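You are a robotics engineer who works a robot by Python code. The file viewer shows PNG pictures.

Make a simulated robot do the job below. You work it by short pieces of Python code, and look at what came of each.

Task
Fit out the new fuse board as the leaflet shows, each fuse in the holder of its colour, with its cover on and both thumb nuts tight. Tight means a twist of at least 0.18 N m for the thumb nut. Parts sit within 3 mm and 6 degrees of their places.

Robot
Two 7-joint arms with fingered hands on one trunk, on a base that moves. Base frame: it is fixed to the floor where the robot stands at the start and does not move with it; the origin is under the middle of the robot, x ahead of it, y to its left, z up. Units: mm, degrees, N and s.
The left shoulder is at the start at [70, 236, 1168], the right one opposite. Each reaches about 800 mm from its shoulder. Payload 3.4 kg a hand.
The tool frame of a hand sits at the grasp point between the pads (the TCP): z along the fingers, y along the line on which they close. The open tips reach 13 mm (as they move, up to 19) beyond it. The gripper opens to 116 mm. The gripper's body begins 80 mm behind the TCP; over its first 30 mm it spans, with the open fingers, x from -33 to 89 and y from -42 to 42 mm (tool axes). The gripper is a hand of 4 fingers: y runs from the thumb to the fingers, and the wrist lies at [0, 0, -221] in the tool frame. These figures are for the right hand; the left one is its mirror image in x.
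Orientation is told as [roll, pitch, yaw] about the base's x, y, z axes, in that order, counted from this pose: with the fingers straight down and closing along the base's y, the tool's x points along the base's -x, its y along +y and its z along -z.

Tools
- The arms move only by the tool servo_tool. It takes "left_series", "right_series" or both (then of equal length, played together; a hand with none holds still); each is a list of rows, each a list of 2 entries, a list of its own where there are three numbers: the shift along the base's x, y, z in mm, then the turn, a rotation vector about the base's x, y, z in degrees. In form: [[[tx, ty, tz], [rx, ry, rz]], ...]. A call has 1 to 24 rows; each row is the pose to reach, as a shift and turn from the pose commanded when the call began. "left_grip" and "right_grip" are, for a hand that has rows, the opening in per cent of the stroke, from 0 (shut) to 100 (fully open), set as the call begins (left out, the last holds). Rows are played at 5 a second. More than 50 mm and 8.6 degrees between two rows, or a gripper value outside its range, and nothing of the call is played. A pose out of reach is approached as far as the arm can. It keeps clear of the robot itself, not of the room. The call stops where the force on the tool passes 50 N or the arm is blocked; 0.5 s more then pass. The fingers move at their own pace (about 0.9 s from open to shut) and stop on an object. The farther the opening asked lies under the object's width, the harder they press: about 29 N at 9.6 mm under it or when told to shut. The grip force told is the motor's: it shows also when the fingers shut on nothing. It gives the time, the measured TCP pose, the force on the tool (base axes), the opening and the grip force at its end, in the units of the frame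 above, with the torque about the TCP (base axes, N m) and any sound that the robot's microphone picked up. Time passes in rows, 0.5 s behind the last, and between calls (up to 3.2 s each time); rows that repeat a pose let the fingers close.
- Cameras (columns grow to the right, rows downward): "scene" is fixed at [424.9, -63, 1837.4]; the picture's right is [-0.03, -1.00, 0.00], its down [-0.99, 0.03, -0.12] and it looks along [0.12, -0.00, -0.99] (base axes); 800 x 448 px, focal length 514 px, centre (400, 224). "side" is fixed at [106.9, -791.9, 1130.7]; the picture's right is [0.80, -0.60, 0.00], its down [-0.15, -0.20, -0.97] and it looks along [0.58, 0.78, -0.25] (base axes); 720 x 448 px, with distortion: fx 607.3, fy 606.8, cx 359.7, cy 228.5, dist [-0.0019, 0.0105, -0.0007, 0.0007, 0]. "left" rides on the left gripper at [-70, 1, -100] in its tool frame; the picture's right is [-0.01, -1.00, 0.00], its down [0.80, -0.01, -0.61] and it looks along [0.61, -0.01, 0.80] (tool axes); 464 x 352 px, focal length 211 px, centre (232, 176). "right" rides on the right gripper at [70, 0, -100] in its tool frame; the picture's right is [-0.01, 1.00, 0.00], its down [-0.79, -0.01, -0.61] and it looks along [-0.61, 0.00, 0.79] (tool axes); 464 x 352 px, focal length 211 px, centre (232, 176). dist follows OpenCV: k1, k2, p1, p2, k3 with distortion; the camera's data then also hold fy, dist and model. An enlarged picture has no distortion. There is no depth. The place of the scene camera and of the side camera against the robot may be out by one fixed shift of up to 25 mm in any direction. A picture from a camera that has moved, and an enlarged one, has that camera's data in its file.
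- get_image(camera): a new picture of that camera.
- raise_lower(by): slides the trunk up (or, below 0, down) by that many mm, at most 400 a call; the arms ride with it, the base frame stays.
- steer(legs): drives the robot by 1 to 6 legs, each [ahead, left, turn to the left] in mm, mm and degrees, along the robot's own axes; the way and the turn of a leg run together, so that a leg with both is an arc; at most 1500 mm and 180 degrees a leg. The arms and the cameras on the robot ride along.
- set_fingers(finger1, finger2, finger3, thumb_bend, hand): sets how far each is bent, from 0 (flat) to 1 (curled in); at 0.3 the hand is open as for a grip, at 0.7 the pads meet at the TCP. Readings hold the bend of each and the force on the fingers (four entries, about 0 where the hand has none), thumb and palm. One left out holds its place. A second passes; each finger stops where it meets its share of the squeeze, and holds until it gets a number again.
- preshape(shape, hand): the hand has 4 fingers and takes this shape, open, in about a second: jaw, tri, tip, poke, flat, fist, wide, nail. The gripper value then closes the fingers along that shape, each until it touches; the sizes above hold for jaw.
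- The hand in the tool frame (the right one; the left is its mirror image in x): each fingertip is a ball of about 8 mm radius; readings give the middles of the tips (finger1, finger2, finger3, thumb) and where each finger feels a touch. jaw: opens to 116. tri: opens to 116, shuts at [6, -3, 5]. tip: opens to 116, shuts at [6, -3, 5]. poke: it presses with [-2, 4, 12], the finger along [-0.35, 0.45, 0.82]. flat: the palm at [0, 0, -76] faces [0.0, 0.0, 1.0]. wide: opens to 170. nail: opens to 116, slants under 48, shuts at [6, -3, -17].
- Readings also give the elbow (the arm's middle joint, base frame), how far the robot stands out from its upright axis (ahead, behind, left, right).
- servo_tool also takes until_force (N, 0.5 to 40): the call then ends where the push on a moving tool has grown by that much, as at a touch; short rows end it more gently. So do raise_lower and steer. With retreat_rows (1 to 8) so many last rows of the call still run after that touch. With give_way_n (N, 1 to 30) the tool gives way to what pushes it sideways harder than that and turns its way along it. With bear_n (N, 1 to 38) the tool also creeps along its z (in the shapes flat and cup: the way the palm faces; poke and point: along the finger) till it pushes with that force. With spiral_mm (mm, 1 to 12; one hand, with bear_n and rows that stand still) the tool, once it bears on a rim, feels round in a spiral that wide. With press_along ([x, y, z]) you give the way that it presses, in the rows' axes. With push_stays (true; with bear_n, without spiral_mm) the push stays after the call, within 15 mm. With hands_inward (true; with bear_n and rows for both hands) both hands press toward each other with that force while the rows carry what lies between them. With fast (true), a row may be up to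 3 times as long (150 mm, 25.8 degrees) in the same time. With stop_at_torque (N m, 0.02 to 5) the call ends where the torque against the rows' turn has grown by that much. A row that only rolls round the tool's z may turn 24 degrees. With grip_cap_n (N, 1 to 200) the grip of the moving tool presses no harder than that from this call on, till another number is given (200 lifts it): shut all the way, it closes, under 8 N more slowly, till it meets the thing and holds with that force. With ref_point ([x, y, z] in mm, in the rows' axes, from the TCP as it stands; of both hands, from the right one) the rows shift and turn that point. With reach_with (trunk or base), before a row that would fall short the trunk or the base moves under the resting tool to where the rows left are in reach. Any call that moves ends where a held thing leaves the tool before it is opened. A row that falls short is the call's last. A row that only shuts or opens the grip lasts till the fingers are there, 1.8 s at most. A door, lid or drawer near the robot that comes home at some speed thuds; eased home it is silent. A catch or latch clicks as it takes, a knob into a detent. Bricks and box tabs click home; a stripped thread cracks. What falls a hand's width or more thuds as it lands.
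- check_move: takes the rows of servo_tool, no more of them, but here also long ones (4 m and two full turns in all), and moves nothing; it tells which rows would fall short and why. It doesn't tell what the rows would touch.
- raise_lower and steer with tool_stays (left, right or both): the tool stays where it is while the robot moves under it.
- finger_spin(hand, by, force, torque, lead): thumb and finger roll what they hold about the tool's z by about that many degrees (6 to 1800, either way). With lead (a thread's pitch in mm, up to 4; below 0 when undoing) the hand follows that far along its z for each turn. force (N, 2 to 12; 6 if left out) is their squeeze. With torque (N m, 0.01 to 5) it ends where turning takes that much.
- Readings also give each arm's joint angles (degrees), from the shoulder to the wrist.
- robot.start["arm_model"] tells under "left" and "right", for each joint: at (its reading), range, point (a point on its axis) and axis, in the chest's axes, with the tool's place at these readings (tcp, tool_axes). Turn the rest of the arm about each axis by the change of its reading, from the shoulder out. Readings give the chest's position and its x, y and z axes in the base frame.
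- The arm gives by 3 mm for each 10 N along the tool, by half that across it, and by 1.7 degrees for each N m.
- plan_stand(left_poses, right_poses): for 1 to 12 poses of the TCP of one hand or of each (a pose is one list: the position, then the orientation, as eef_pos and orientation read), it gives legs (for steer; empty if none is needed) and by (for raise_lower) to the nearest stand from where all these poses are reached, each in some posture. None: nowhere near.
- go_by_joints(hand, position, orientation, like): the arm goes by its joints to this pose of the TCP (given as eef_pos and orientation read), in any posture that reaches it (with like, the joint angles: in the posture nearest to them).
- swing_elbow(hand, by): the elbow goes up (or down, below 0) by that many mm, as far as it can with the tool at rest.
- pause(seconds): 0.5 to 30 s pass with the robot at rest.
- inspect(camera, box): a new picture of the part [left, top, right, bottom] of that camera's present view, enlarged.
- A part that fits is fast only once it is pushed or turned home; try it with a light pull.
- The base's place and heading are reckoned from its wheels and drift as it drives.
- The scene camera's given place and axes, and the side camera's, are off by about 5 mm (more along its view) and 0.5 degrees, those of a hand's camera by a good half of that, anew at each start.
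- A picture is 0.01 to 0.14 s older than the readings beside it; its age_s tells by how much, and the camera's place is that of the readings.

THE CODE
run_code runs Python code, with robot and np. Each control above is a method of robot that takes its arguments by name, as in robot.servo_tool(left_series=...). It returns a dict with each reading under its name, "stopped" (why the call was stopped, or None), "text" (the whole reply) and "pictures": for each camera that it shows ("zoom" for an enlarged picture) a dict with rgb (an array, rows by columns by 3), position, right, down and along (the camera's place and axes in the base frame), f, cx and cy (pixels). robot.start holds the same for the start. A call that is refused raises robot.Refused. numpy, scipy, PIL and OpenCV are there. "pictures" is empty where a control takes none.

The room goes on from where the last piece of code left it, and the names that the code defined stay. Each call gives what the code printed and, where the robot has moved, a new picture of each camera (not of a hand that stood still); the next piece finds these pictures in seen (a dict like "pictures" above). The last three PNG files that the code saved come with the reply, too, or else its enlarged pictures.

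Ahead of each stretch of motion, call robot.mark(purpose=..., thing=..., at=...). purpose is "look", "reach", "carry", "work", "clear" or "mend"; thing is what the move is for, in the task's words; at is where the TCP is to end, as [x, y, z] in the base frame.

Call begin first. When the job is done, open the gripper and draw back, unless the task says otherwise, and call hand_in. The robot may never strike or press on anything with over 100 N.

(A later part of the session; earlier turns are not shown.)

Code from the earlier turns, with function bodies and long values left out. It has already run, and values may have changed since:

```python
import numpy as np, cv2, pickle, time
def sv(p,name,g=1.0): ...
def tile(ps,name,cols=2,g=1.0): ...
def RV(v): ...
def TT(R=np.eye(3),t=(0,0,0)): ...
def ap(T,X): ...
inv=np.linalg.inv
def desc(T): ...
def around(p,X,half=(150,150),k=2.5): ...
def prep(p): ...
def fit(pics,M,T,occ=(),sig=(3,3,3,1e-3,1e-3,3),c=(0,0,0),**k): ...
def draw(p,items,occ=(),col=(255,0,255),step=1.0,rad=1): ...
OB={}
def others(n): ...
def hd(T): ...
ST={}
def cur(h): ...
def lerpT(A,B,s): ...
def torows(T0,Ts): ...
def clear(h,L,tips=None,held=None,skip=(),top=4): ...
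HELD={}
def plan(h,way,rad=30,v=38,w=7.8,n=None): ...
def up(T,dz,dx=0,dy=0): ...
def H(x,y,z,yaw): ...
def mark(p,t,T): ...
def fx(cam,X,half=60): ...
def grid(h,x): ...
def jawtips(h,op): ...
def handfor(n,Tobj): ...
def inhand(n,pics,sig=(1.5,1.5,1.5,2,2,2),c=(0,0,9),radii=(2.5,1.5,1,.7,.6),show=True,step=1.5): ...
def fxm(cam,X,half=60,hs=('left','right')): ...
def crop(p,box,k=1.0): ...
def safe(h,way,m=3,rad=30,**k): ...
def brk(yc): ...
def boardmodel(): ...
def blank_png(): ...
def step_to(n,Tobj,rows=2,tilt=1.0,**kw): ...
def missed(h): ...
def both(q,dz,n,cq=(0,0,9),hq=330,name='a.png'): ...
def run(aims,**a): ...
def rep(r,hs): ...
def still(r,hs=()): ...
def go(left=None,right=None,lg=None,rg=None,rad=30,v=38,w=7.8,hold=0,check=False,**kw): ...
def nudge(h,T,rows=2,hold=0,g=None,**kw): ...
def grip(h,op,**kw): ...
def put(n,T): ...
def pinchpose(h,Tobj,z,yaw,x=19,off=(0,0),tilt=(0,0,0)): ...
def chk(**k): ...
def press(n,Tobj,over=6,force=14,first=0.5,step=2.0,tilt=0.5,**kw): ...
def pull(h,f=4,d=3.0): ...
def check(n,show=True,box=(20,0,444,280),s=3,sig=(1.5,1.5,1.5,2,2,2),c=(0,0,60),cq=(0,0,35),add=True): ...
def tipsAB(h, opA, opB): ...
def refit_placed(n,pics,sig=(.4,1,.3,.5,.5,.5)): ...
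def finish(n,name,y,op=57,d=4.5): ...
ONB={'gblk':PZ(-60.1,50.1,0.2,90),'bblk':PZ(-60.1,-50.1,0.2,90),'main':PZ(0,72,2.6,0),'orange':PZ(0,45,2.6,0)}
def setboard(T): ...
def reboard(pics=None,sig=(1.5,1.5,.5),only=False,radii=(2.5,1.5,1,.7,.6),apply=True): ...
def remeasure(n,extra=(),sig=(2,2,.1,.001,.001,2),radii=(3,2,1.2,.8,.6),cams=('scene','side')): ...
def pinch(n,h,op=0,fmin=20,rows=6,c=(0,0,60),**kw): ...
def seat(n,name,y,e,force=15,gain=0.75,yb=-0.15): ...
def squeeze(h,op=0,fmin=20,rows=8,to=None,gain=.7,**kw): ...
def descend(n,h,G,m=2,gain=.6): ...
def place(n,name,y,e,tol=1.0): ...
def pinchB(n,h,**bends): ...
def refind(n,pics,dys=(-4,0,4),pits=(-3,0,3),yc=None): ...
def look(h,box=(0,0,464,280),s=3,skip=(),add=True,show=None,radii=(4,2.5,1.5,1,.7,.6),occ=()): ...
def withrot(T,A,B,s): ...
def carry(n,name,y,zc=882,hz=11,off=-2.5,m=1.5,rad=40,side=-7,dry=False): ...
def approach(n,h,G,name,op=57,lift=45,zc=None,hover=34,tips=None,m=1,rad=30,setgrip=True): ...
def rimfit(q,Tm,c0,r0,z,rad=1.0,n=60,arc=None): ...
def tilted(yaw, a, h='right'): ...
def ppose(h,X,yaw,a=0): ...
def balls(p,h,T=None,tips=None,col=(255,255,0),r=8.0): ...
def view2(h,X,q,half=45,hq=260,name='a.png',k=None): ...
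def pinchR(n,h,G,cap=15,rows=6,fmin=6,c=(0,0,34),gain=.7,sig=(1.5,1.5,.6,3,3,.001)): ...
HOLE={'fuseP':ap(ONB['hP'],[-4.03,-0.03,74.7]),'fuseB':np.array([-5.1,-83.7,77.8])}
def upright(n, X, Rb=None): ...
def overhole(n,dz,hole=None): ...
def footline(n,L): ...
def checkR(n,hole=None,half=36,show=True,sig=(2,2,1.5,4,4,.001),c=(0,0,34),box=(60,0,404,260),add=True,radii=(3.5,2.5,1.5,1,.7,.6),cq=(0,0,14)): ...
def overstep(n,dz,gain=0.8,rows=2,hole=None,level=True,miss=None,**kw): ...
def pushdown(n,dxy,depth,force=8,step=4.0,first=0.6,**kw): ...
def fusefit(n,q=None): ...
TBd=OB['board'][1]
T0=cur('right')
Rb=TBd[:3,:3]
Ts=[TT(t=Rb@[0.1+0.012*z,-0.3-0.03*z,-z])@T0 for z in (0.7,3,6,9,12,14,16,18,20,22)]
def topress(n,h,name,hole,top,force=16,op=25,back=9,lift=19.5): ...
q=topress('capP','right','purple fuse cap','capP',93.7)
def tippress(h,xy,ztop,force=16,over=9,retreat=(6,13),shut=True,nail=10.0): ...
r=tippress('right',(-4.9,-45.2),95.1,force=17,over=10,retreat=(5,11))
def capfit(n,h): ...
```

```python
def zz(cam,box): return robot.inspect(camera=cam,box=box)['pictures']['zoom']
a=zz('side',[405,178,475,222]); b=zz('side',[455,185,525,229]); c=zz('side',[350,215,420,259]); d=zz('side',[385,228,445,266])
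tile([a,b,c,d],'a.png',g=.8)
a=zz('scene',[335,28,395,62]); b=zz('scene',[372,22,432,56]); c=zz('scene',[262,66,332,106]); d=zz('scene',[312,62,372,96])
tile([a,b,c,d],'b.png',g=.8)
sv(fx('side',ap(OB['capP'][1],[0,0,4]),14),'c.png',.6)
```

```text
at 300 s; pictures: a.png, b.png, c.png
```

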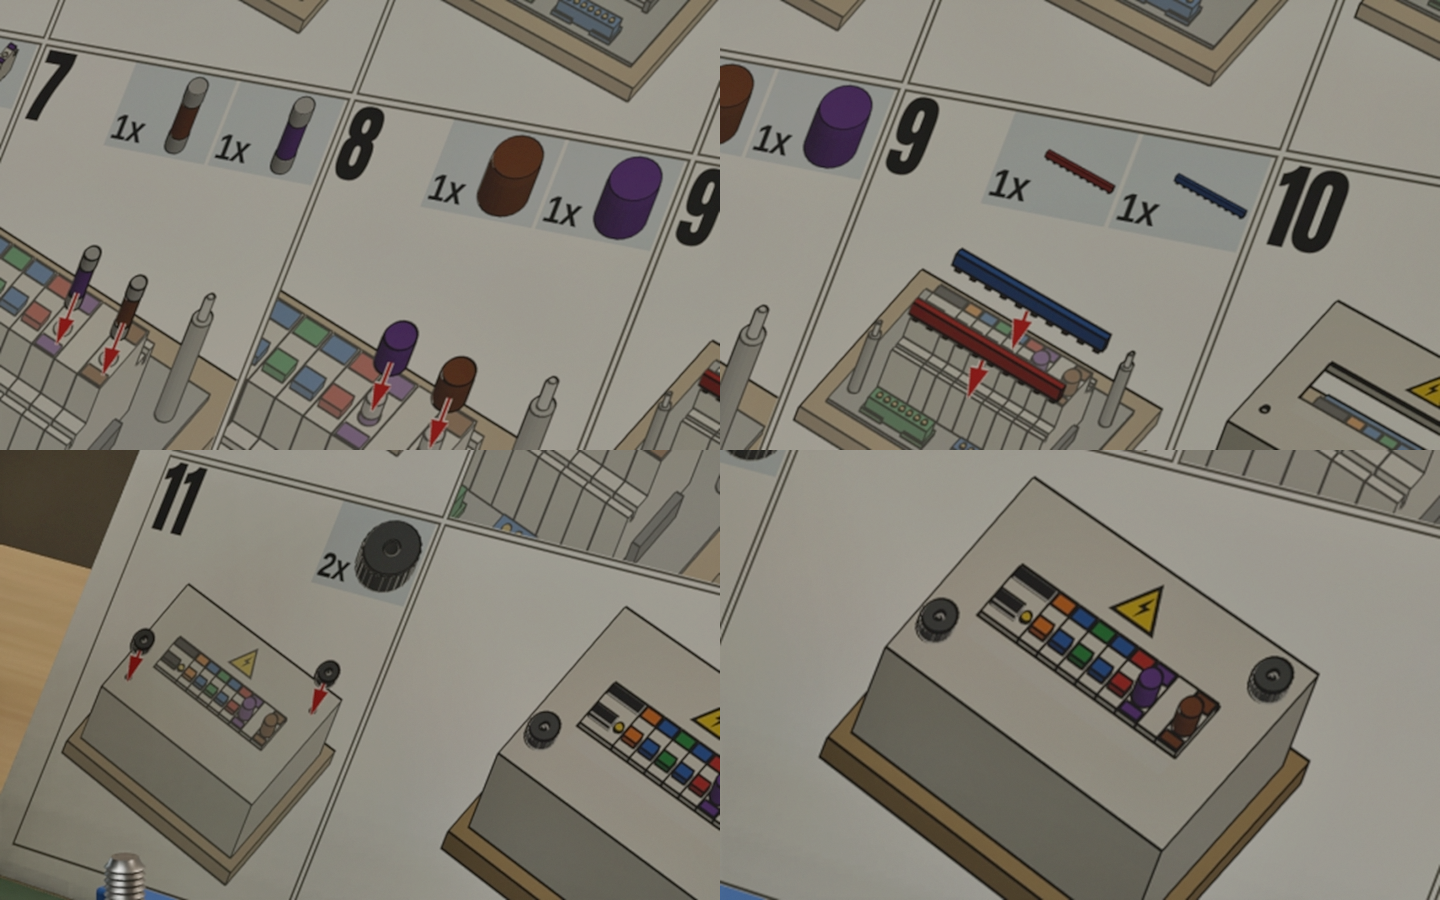

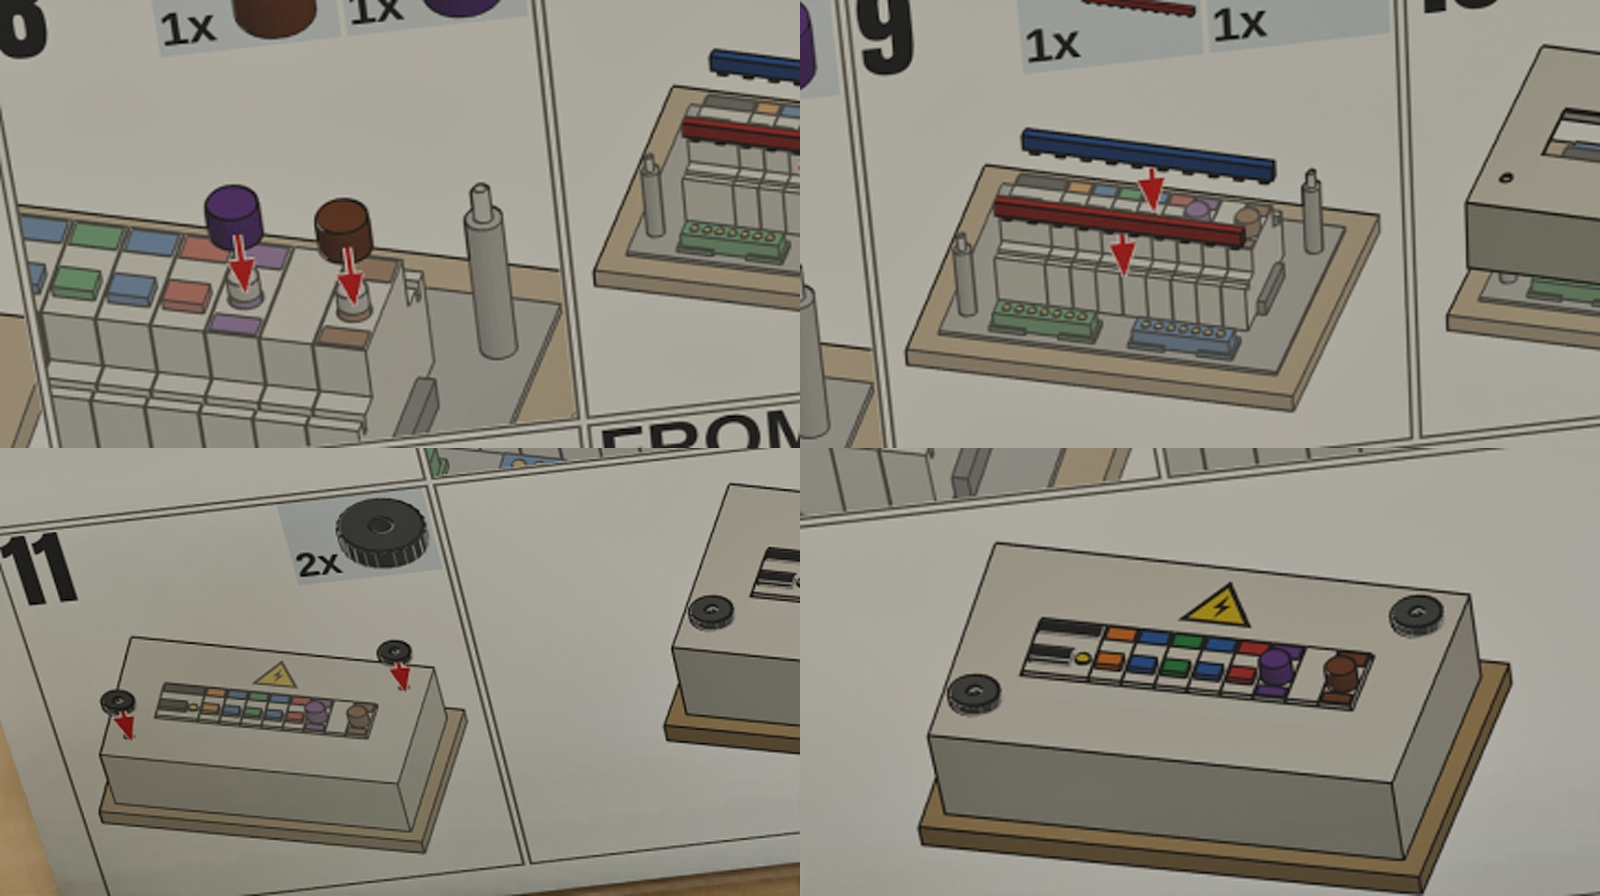

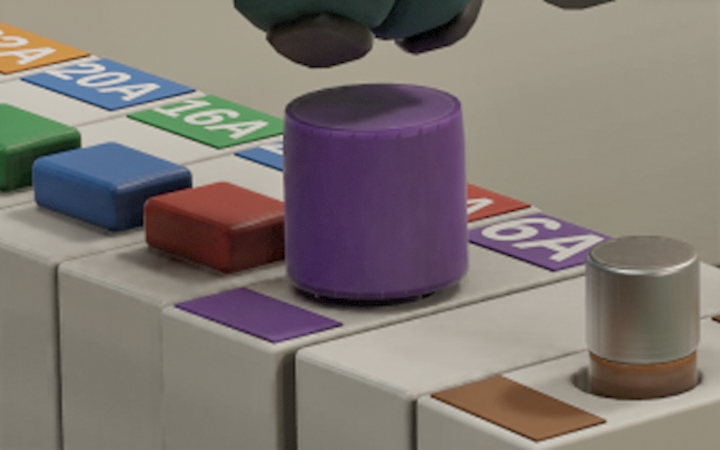

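```python
T0=cur('right'); B=TBd
pc=ap(inv(B)@T0,[19,0.5,4.5+7.5]); zc=ap(inv(B)@T0,[19,0,4.5])[2]; print(pc,zc)
T1=TT(t=B[:3,:3]@np.array([-5.0-pc[0],-45.0-pc[1],0]))@T0
zs=[1,3.5,6,8.5,11,13.5,16,18.5,21]
Ts=[up(T1,-z) for z in zs]
mark('work','purple fuse cap',up(T1,-3))
r=run({'right':Ts[-1]},right_series=torows(T0,Ts),until_force=30)
print(r['text'][-250:]); print(r['right_touch'])
capfit('capP','right')
```

```text
[ -5.12 -44.7  101.51] 108.52216318908033
right t 302.2 W [570.97 -70.09 895.99   0.72 -20.02 -74.2 ] rd [570.25 -70.37 895.97] F [0.2, -1.5, 4.3] M [0.07, -0.01, -0.02] open 0.0 ff [0.0, 0.0, 0.1, 0.0, 0.1, 0.1] q [97.0, 27.0, -101.0, 118.0, -92.0, 100.0, -100.0]
   >> heard: snap | stopped in row 9 (right hand): the force on the tool changed by as much as was asked; the commanded pose now lies on the row's line, as far along as the tool got
-0.0024], [-0.0855, 0.9963, -0.0003], [0.0024, 0.0005, 1.0]]
heard: snap
stops so far: 1
stopped in row 9 (right hand): the force on the tool changed by as much as was asked; the commanded pose now lies on the row's line, as far along as the tool got
Traceback (most recent call last):
  File "code129", line 9, in <module>
    print(r['text'][-250:]); print(r['right_touch'])
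                                   ~^^^^^^^^^^^^^^^
KeyError: 'right_touch'
at 302 s; pictures: scene, right, side
```

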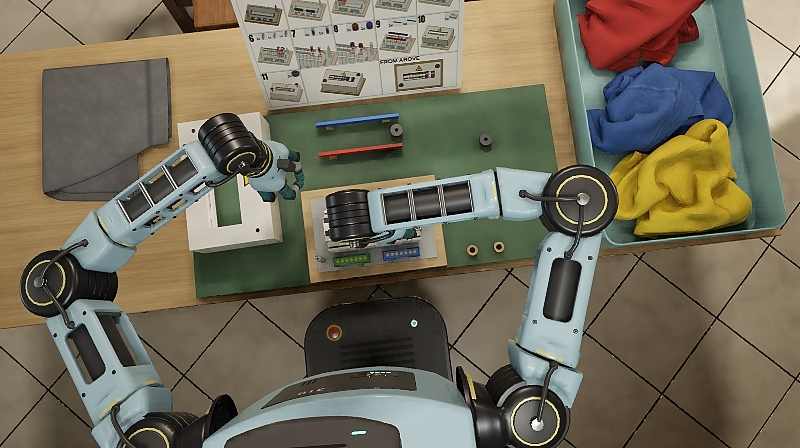

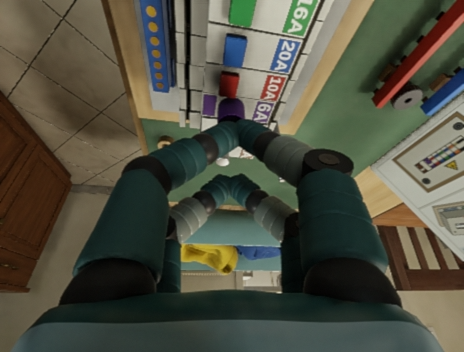

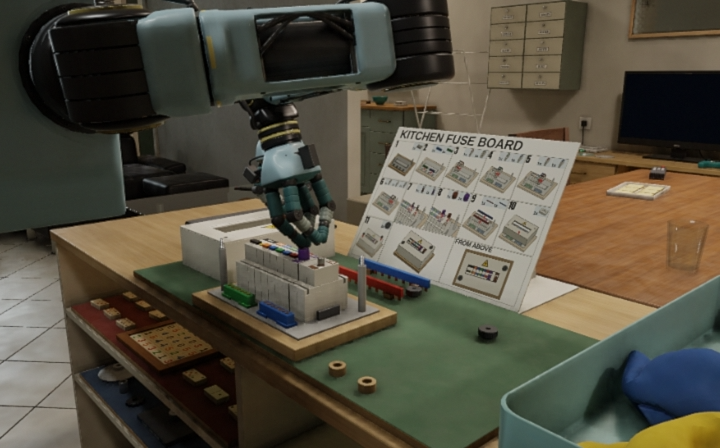

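```python
capfit('capP','right')
sv(fx('side',ap(OB['capP'][1],[0,0,4]),14),'c.png',.6)
print(ap(inv(TBd)@cur('right'),ST['right_tips']))
```

```text
look right fit-pred [-0.61 -0.81 -1.06] [-0.05 -0.15 -0.09] sd [0.13 0.17 0.11] (725, 842)
capP [ -4.97 -43.82  77.98   1.15  -0.54  -0.02] [(46, 63, 0.25), (104, 138, 0.21)]
[[  1.92 -40.3  102.53]
 [  4.86 -75.11 117.14]
 [ -4.17 -76.83 116.51]
 [ -6.81 -41.54 103.03]]
at 302 s; pictures: a.png, c.png
```

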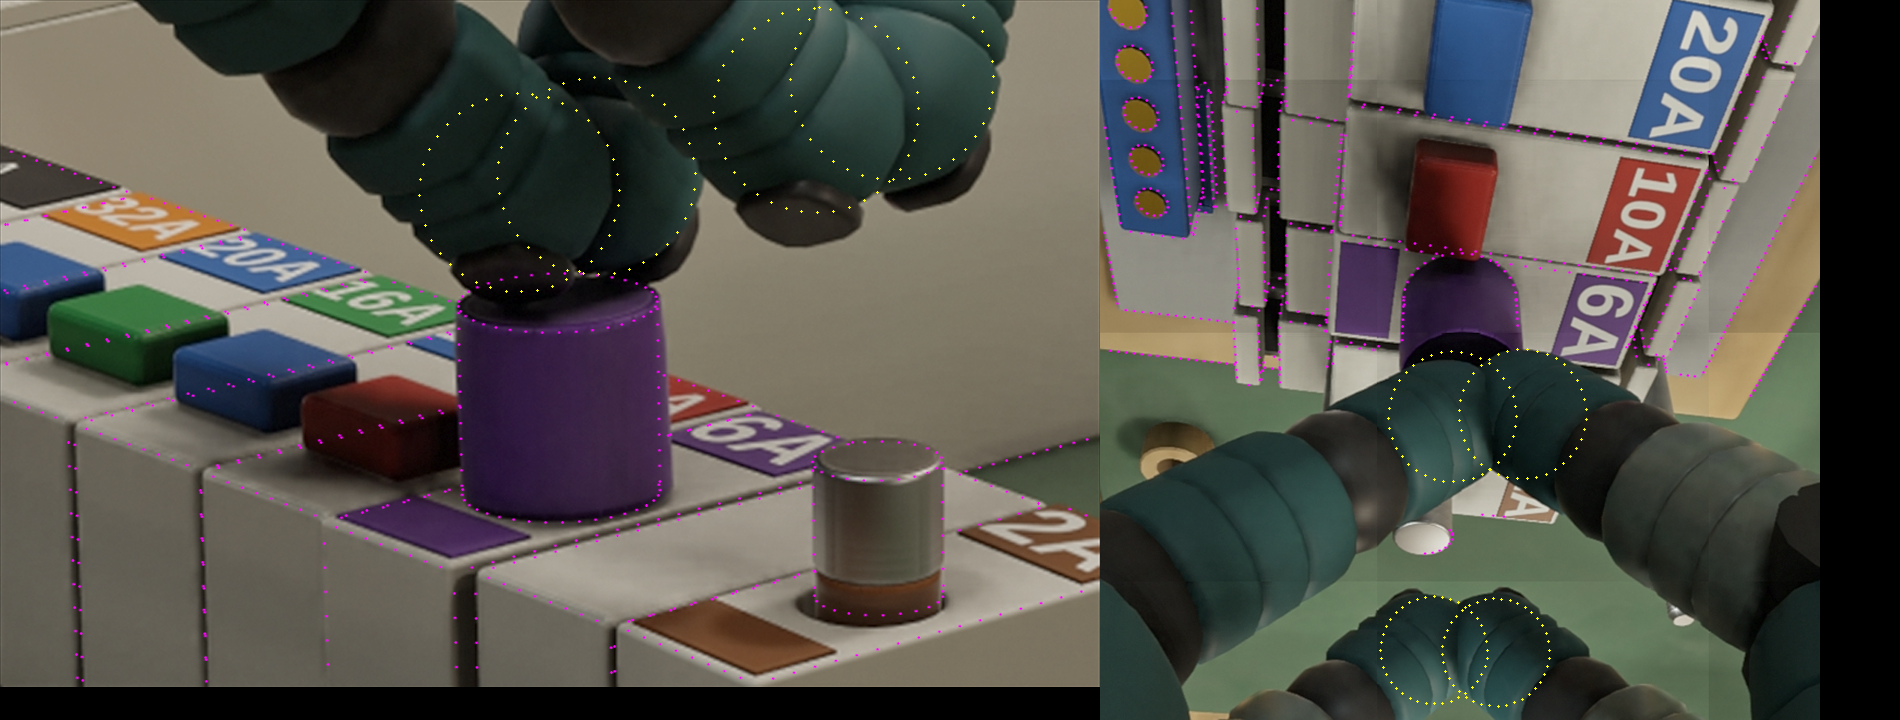

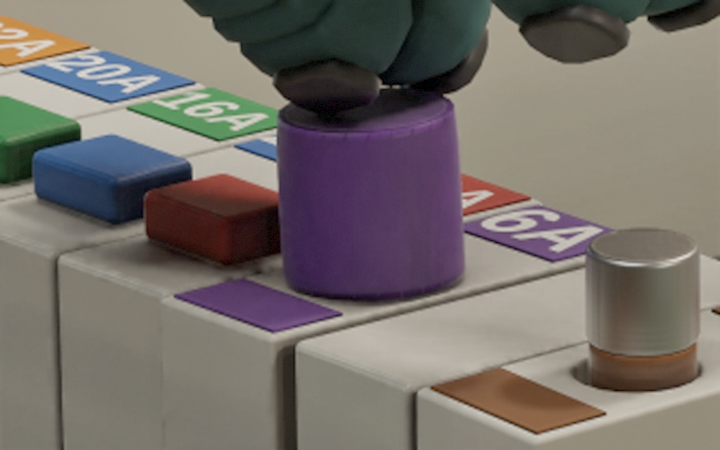

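```python
OB['capP'][1]=TT(TBd[:3,:3],ap(TBd,[-4.8,-44.3,78.0])); ONB['capP']=inv(TBd)@OB['capP'][1]
T0=cur('right'); B=TBd
pc=ap(inv(B)@T0,[19,0.3,4.5+7.5]); print(pc)
T1=TT(t=B[:3,:3]@np.array([-5.3-pc[0],-84.9-pc[1],0]))@T0
mark('reach','brown fuse',up(T1,2))
way=[up(T0,8),up(lerpT(T0,T1,.7),8),up(T1,2)]
safe('right',way,m=-3,rad=10,skip=['capP'])
r=go(right=way,rad=10,v=16)
q=look('right',box=(60,0,404,260),s=4,add=False)
T0=cur('right'); pc=ap(inv(B)@T0,[19,0.3,4.5+7.5]); zc=ap(inv(B)@T0,[19,0,4.5])[2]; print(pc,zc)
T1=TT(t=B[:3,:3]@np.array([-4.9-pc[0],-84.7-pc[1],0])*.7)@T0
gap=zc-9.7-89.8; zs=np.arange(0.8,gap+17,2.5)
mark('work','brown fuse',up(T1,-gap))
Ts=[up(T1,-z) for z in zs]
r=run({'right':Ts[-1]},right_series=torows(T0,Ts),until_force=30)
q=look('right',box=(60,0,404,260),s=4,add=False,skip=['fuseB']); print(ap(inv(TBd)@cur('right'),ST['right_tips']))
sv(fx('side',ap(OB['fuseB'][1],[0,0,32]),16),'c.png',.6)
```

```text
[ -4.78 -43.77  95.79]
clear [(5.4, 'fuseP', 'f4', 0.0), (6.8, 'fuseB', 'f1', 1.0), (14.3, 'toggles', 'f4', 0.0), (16.8, 'hP', 'f1', 0.0)]
right t 303.6 W [ 573.93 -111.88  896.93    0.87  -20.11  -74.34] rd [ 572.45 -111.97  895.18] F [-0.7, -1.2, 0.7] M [0.0, 0.01, 0.01] open 0.0 ff [0.0, 0.0, 0.0, 0.0, 0.0, 0.0] q [98.0, 36.0, -102.0, 124.0, -94.0, 100.0, -104.0]
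look right fit-pred [-0.2  -1.95  0.05] [-0.09 -0.05  0.03] sd [0.17 0.18 0.13] (528, 613)
[ -6.28 -86.56  96.12] 103.13150135321146
!! reading differs from aim [-0.85  4.28  9.79]
right t 305.9 W [ 574.77 -107.69  886.35    0.74  -19.94  -74.2 ] rd [ 573.15 -107.77  886.88] F [-5.3, 1.2, 27.6] M [0.35, 0.14, 0.08] open 0.0 ff [0.1, 0.1, 0.1, 0.0, 31.9, 0.1] q [97.0, 35.0, -103.0, 123.0, -95.0, 99.0, -104.0]
look right fit-pred [-1.21 -0.76  0.73] [-0.11 -0.11  0.13] sd [0.16 0.19 0.13] (489, 609)
[[   1.3   -77.96   94.69]
 [   5.12 -112.78  107.74]
 [  -6.2  -115.39  108.52]
 [  -7.37  -79.12   96.65]]
at 306 s; pictures: scene, right, side, c.png
```

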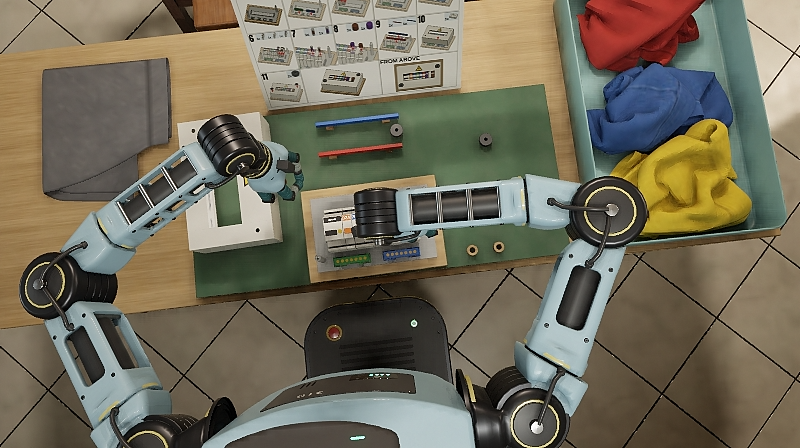

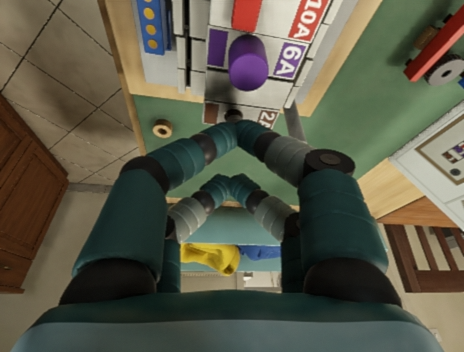

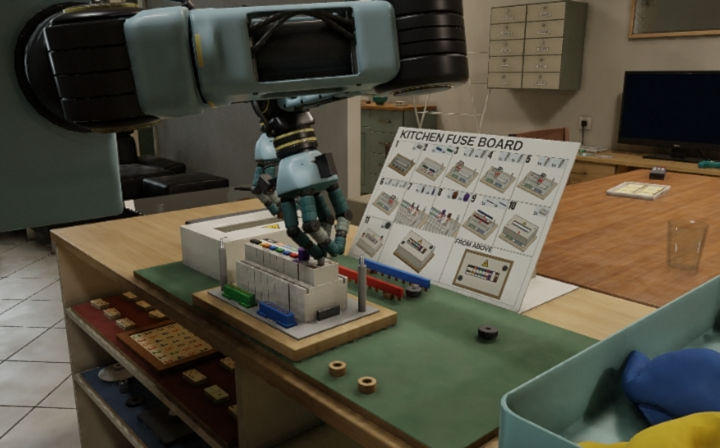

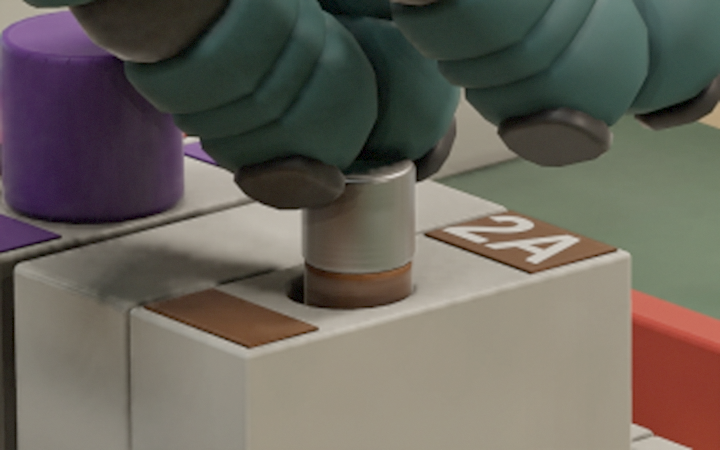

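```python
T0=cur('right'); Tc=up(T0,-9.5,dy=-3.5)   # commanded pose lies deeper than the measured one
Wr=H(745,-190,885,275)
wr=[up(T0,28,dx=4,dy=-6),withrot(up(T0,30,dx=70,dy=-60),T0,Wr,.5),Wr]
mark('clear','brown fuse',Wr)
# first take the load off, then away
r=go(right=[up(T0,22,dy=-2)],v=22)
T0=cur('right'); q=look('right',box=(60,0,404,260),s=4,add=False,skip=['fuseB']); fusefit('fuseB',q); ONB['fuseB']=inv(TBd)@OB['fuseB'][1]
x,k_,s_=rimfit(q,TBd,HOLE['fuseB'][:2],5.75,77.8,rad=1.2,arc=(np.pi*0.1,np.pi*0.9)); print('hole',x)
view2('right',ap(OB['fuseB'][1],[0,0,30]),q,half=30,hq=330)
```

```text
!! reading differs from aim [ 1.18 -4.11 -9.5 ]
right t 307.1 W [ 574.81 -113.2   900.8     0.51  -20.66  -74.15] rd [ 574.75 -114.57  899.58] F [0.2, -0.9, -0.4] M [0.0, 0.03, -0.01] open 0.0 ff [0.1, 0.0, 0.0, 0.1, 0.0, 0.1] q [98.0, 36.0, -101.0, 124.0, -94.0, 101.0, -104.0]
look right fit-pred [ 0.38 -1.47 -0.98] [ 0.17 -0.08  0.11] sd [0.18 0.19 0.14] (477, 585)
fuseB top on board [ -4.95 -82.82  89.85] [ -4.87 -82.07  51.85   1.14  -0.12  -0.  ] [0.06 0.1  0.09 0.72 0.63 0.  ] [(112, 133, 0.11), (122, 132, 0.12)]
hole [ -4.3  -83.48   5.94]
at 307 s; pictures: scene, right, side, a.png
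```

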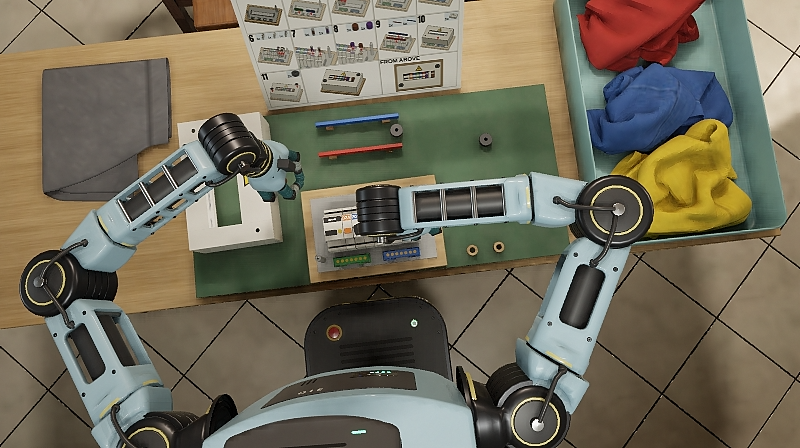

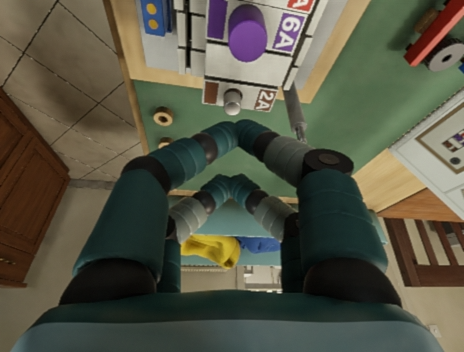

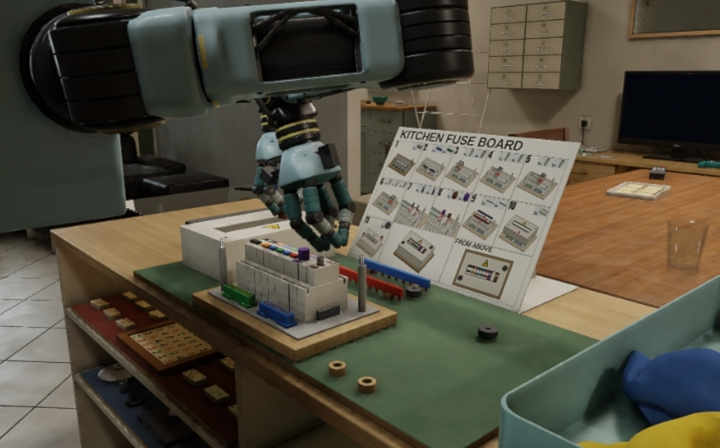

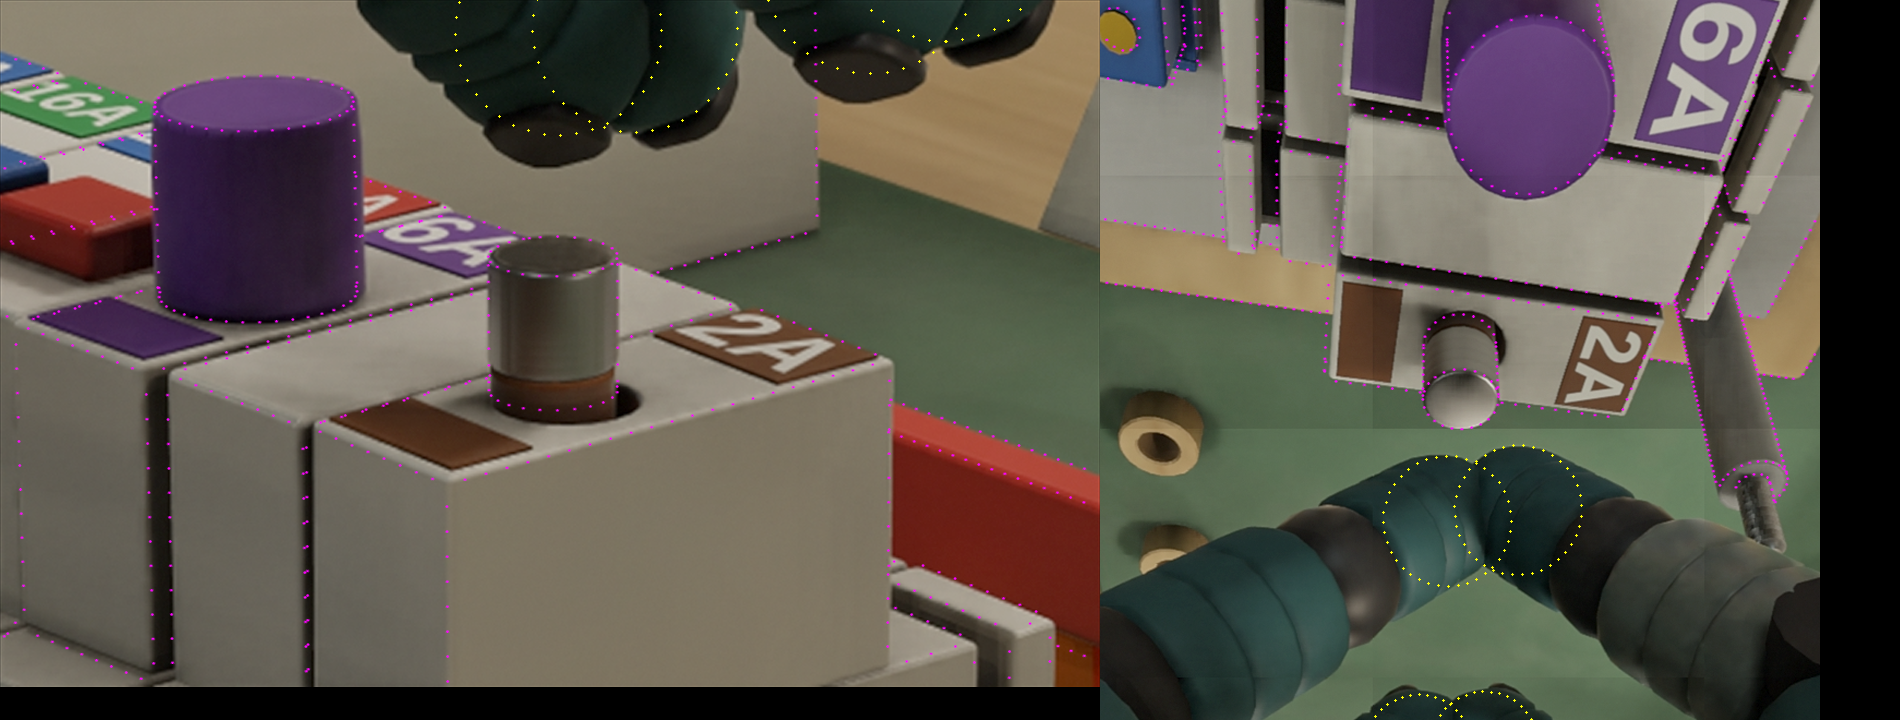

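```python
HOLE['capB']=np.array([-4.7,-83.1,77.8])
T0=cur('right'); Wr=H(760,-185,880,275)
wr=[withrot(up(T0,8,dx=70,dy=-50),T0,Wr,.5),Wr]
# measure the cap in the left hand first
qL=look('left',box=(60,0,404,260),s=4,add=False)
dzs=fxm('scene',ap(cur('left')@HELD['capB'],[0,0,8]),30)
T=inhand('capB',[qL],sig=(1,1,2,3,3,.001),c=(0,0,12),radii=(3,2.2,1.5,1,.7,.6),step=1.0); print(ap(HELD['capB'],[0,0,12.6]))
TL0=cur('left'); Tn=TL0@HELD['capB']
Tt=upright('capB',ap(TBd,HOLE['capB']+[0,0,17])); Tt=TT(RV([0,0,95.7-hd(TL0)[5]])@Tt[:3,:3],Tt[:3,3]); T1=handfor('capB',Tt)
wl=[withrot(up(T1,22,dx=40,dy=150),TL0,T1,.5),up(T1,18,dy=25),T1]
L=plan('left',wl,25)[1]; print(clear('left',L,held='capB',skip=['mat','capB']),hd(T1))
safe('right',wr,tips=jawtips('right',20),skip=['mat'])
chk(right=wr,left=wl,rad=25)
sv(draw(around(qL,ap(OB['capB'][1],[0,0,8]),(200,200),2),[tuple(OB['capB'])],step=1),'a.png',.8)
```

```text
look left fit-pred [ 0.02 -0.85  0.84] [-0.04  0.03 -0.05] sd [0.24 0.17 0.08] (898, 1107)
inhand capB moved [0.94 0.55 1.15] [ 0.61 -0.46 -0.  ] sd [0.36 0.55 0.82 1.01 2.1  0.  ] [(53, 53, 0.07)] 
  on board [ 99.72 155.78  90.3    0.58  -0.48  -5.72]
[-19.01   0.33   3.77]
[(5.5, 'fuseB', 'held', np.float64(1.0)), (13.5, 'capP', 'held', np.float64(0.72)), (16.5, 'hB', 'held', np.float64(1.0)), (17.7, 'blank', 'held', np.float64(1.0))] [ 573.28 -114.55  895.96    0.57   10.66   95.78]
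clear [(13.6, 'fuseB', 'f4', 0.05), (19.1, 'board', 'f1', 0.3), (21.6, 'hB', 'f1', 0.0), (23.9, 'blank', 'f1', 0.0)]
every row is in reach
at 307 s; pictures: scene, side, a.png
```

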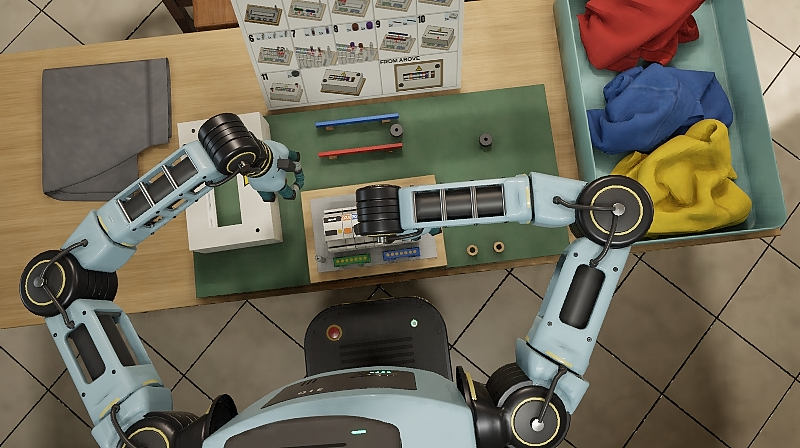

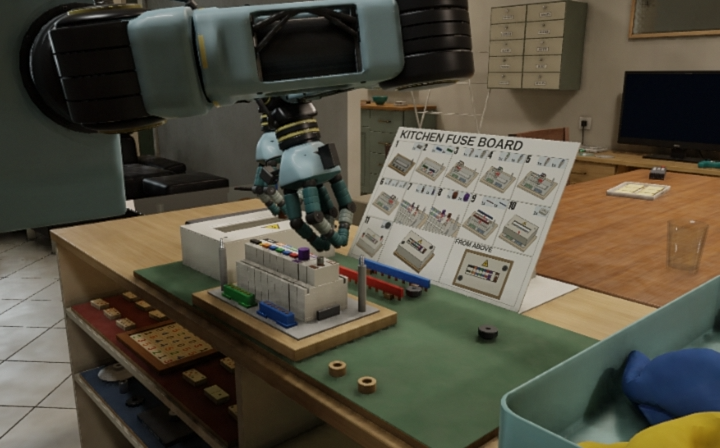

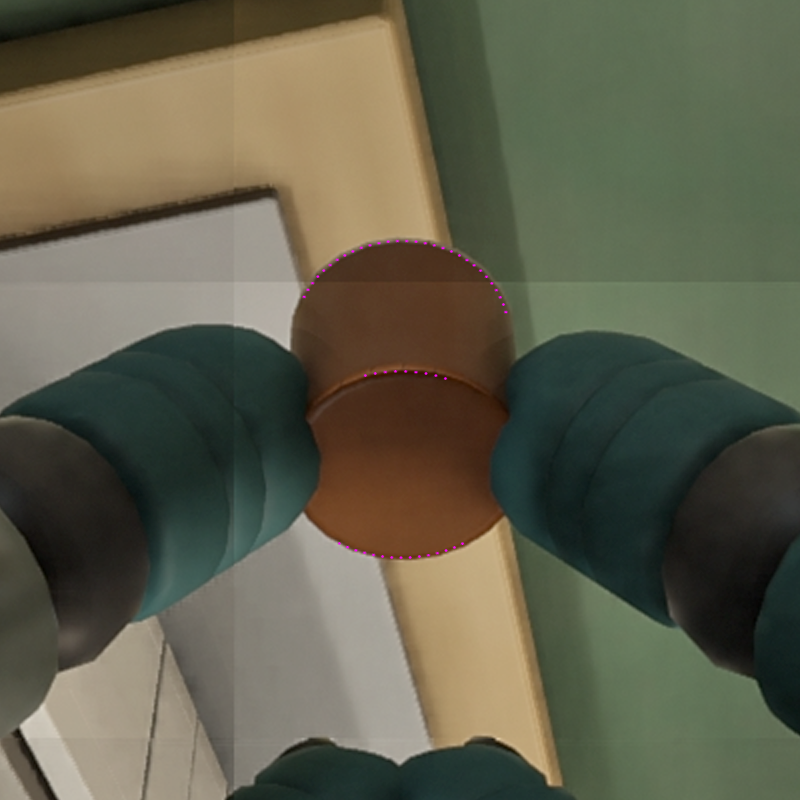

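```python
mark('carry','brown fuse cap',handfor('capB',TT(Tt[:3,:3],ap(TBd,HOLE['capB']))))
r=go(left=wl,right=wr,rad=25,v=30,rg=20); ST['aim']=T1
e,ax=checkR('capB',sig=(2,2,1.5,4,4,.001),c=(0,0,12),radii=(3,2.2,1.5,1,.7,.6),cq=(0,0,2),half=30)
```

```text
left t 310.7 W [ 573.28 -114.55  895.96    0.57   10.66   95.78] rd [ 574.15 -115.67  893.18] F [-0.5, -0.2, -0.1] M [0.01, 0.02, -0.01] open 8.1 ff [15.9, 0.0, 0.1, 0.0, 15.9, 0.0] q [80.0, -4.0, -83.0, 87.0, -100.0, 86.0, 91.0]
right t 310.7 W [ 760. -185.  880.    0.    0.  -85.] rd [ 758.86 -182.55  877.73] F [0.6, 0.9, 0.2] M [-0.03, -0.02, -0.02] open 21.2 ff [0.0, 0.0, 0.0, 0.0, 0.0, 0.0] q [91.0, 42.0, -97.0, 80.0, -88.0, 85.0, -142.0]
look left fit-pred [-0.08 -2.13 -0.61] [-0.06 -0.02  0.05] sd [0.16 0.19 0.12] (579, 722)
  miss [-0.48 -2.03 -1.06] [ 0.06 -0.17  0.29]
inhand capB moved [ 0.42 -0.73 -1.14] [-0.37 -0.42 -0.  ] sd [0.24 0.12 0.11 0.79 1.43 0.  ] [(46, 54, 0.11), (58, 63, 0.06)] 
  on board [ -4.99 -85.91  92.61  -0.44  -0.5    7.07]
foot-hole [-0.29 -2.81 14.81] lean of top [-0.55  0.37]
at 311 s; pictures: scene, right, left, side, a.png
```

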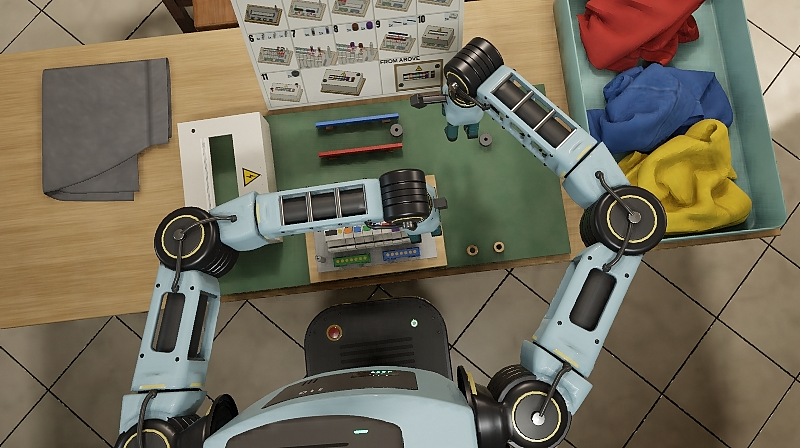

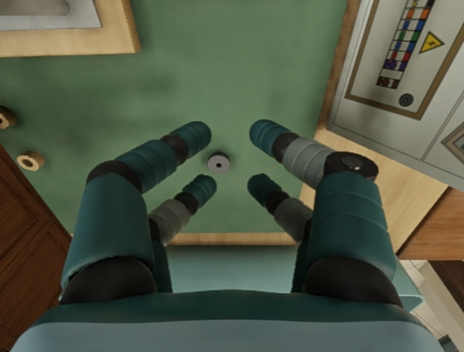

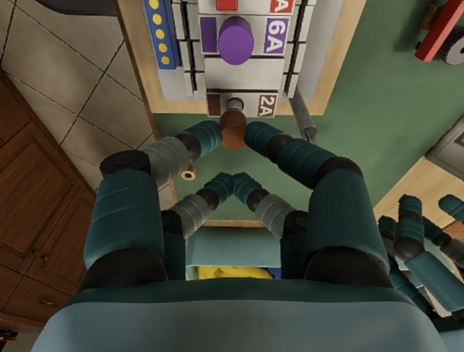

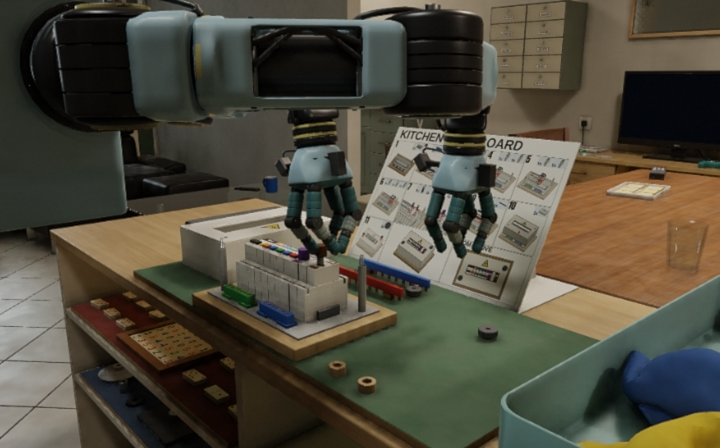

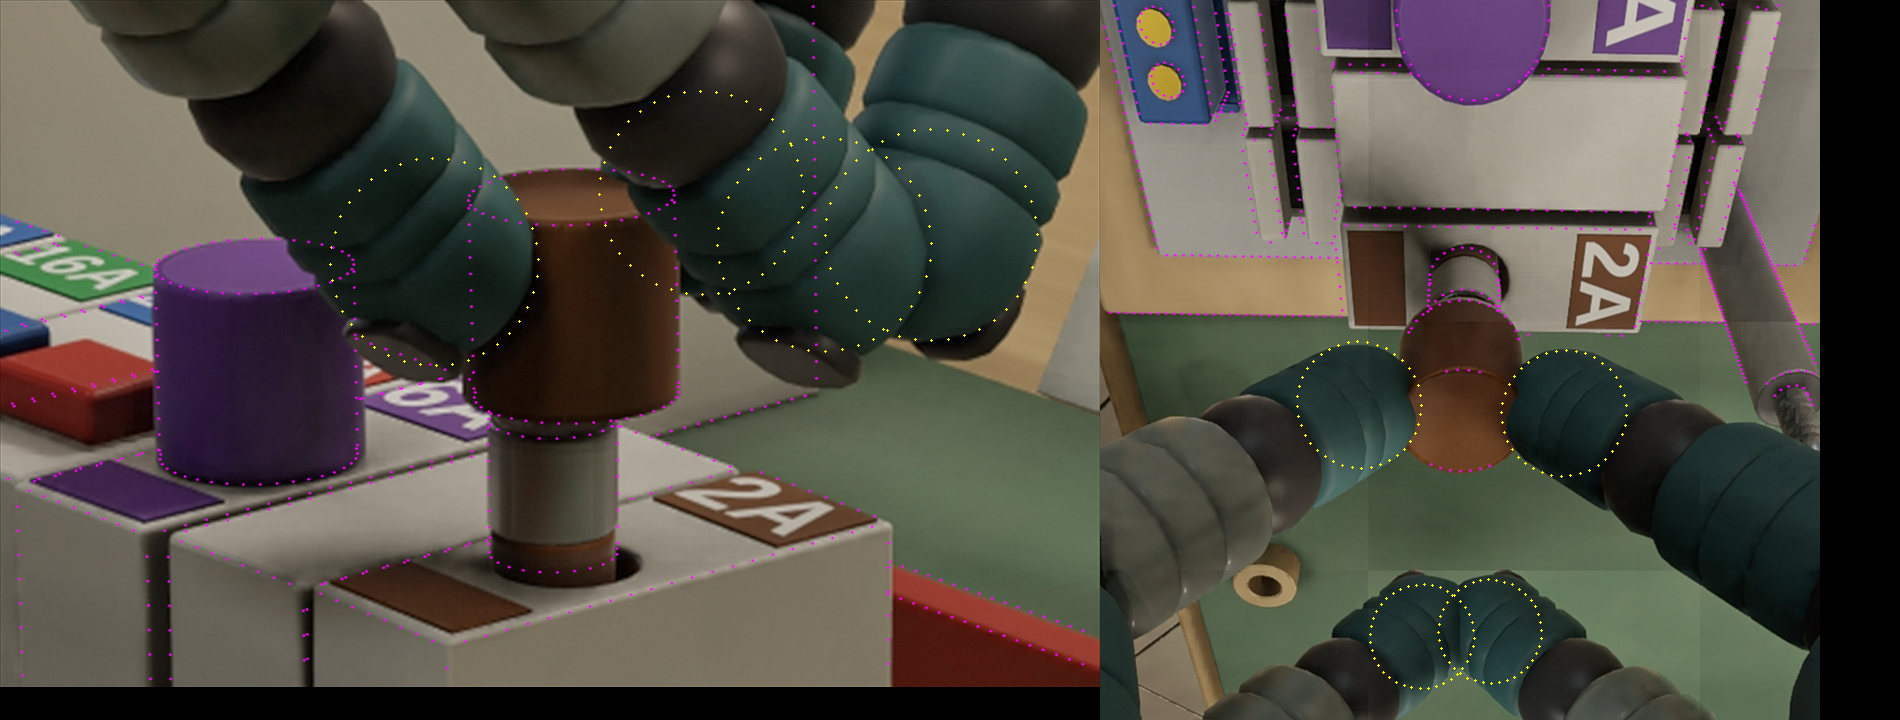

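```python
miss=cur('left')[:3,3]-ST['aim'][:3,3]
r=overstep('capB',14.0,gain=.7,miss=miss*[1,1,0],level=False)
e,ax=checkR('capB',sig=(1,1,1,2,2,.001),c=(0,0,12),radii=(2.2,1.5,1,.7,.6),cq=(0,0,2),half=30)
```

```text
left t 311.6 W [ 572.66 -114.37  894.09    0.39   10.62   96.03] rd [ 573.35 -113.07  895.58] F [0.0, -0.3, 0.5] M [0.01, -0.02, 0.0] open 8.1 ff [15.9, 0.1, 0.0, 0.0, 16.0, 0.0] q [80.0, -3.0, -83.0, 88.0, -100.0, 86.0, 91.0]
look left fit-pred [ 1.92 -1.45  0.25] [-0.06 -0.03 -0.01] sd [0.17 0.19 0.12] (579, 720)
  miss [0.39 0.67 0.67] [-0.   -0.01 -0.03]
inhand capB moved [-0.1   0.05  0.03] [0.17 0.06 0.  ] sd [0.22 0.12 0.11 0.75 1.2  0.  ] [(49, 53, 0.12), (59, 63, 0.05)] 
  on board [ -4.55 -82.97  92.5   -0.26  -0.48   7.04]
foot-hole [ 0.15  0.13 14.7 ] lean of top [-0.51  0.2 ]
at 312 s; pictures: scene, side, a.png
```

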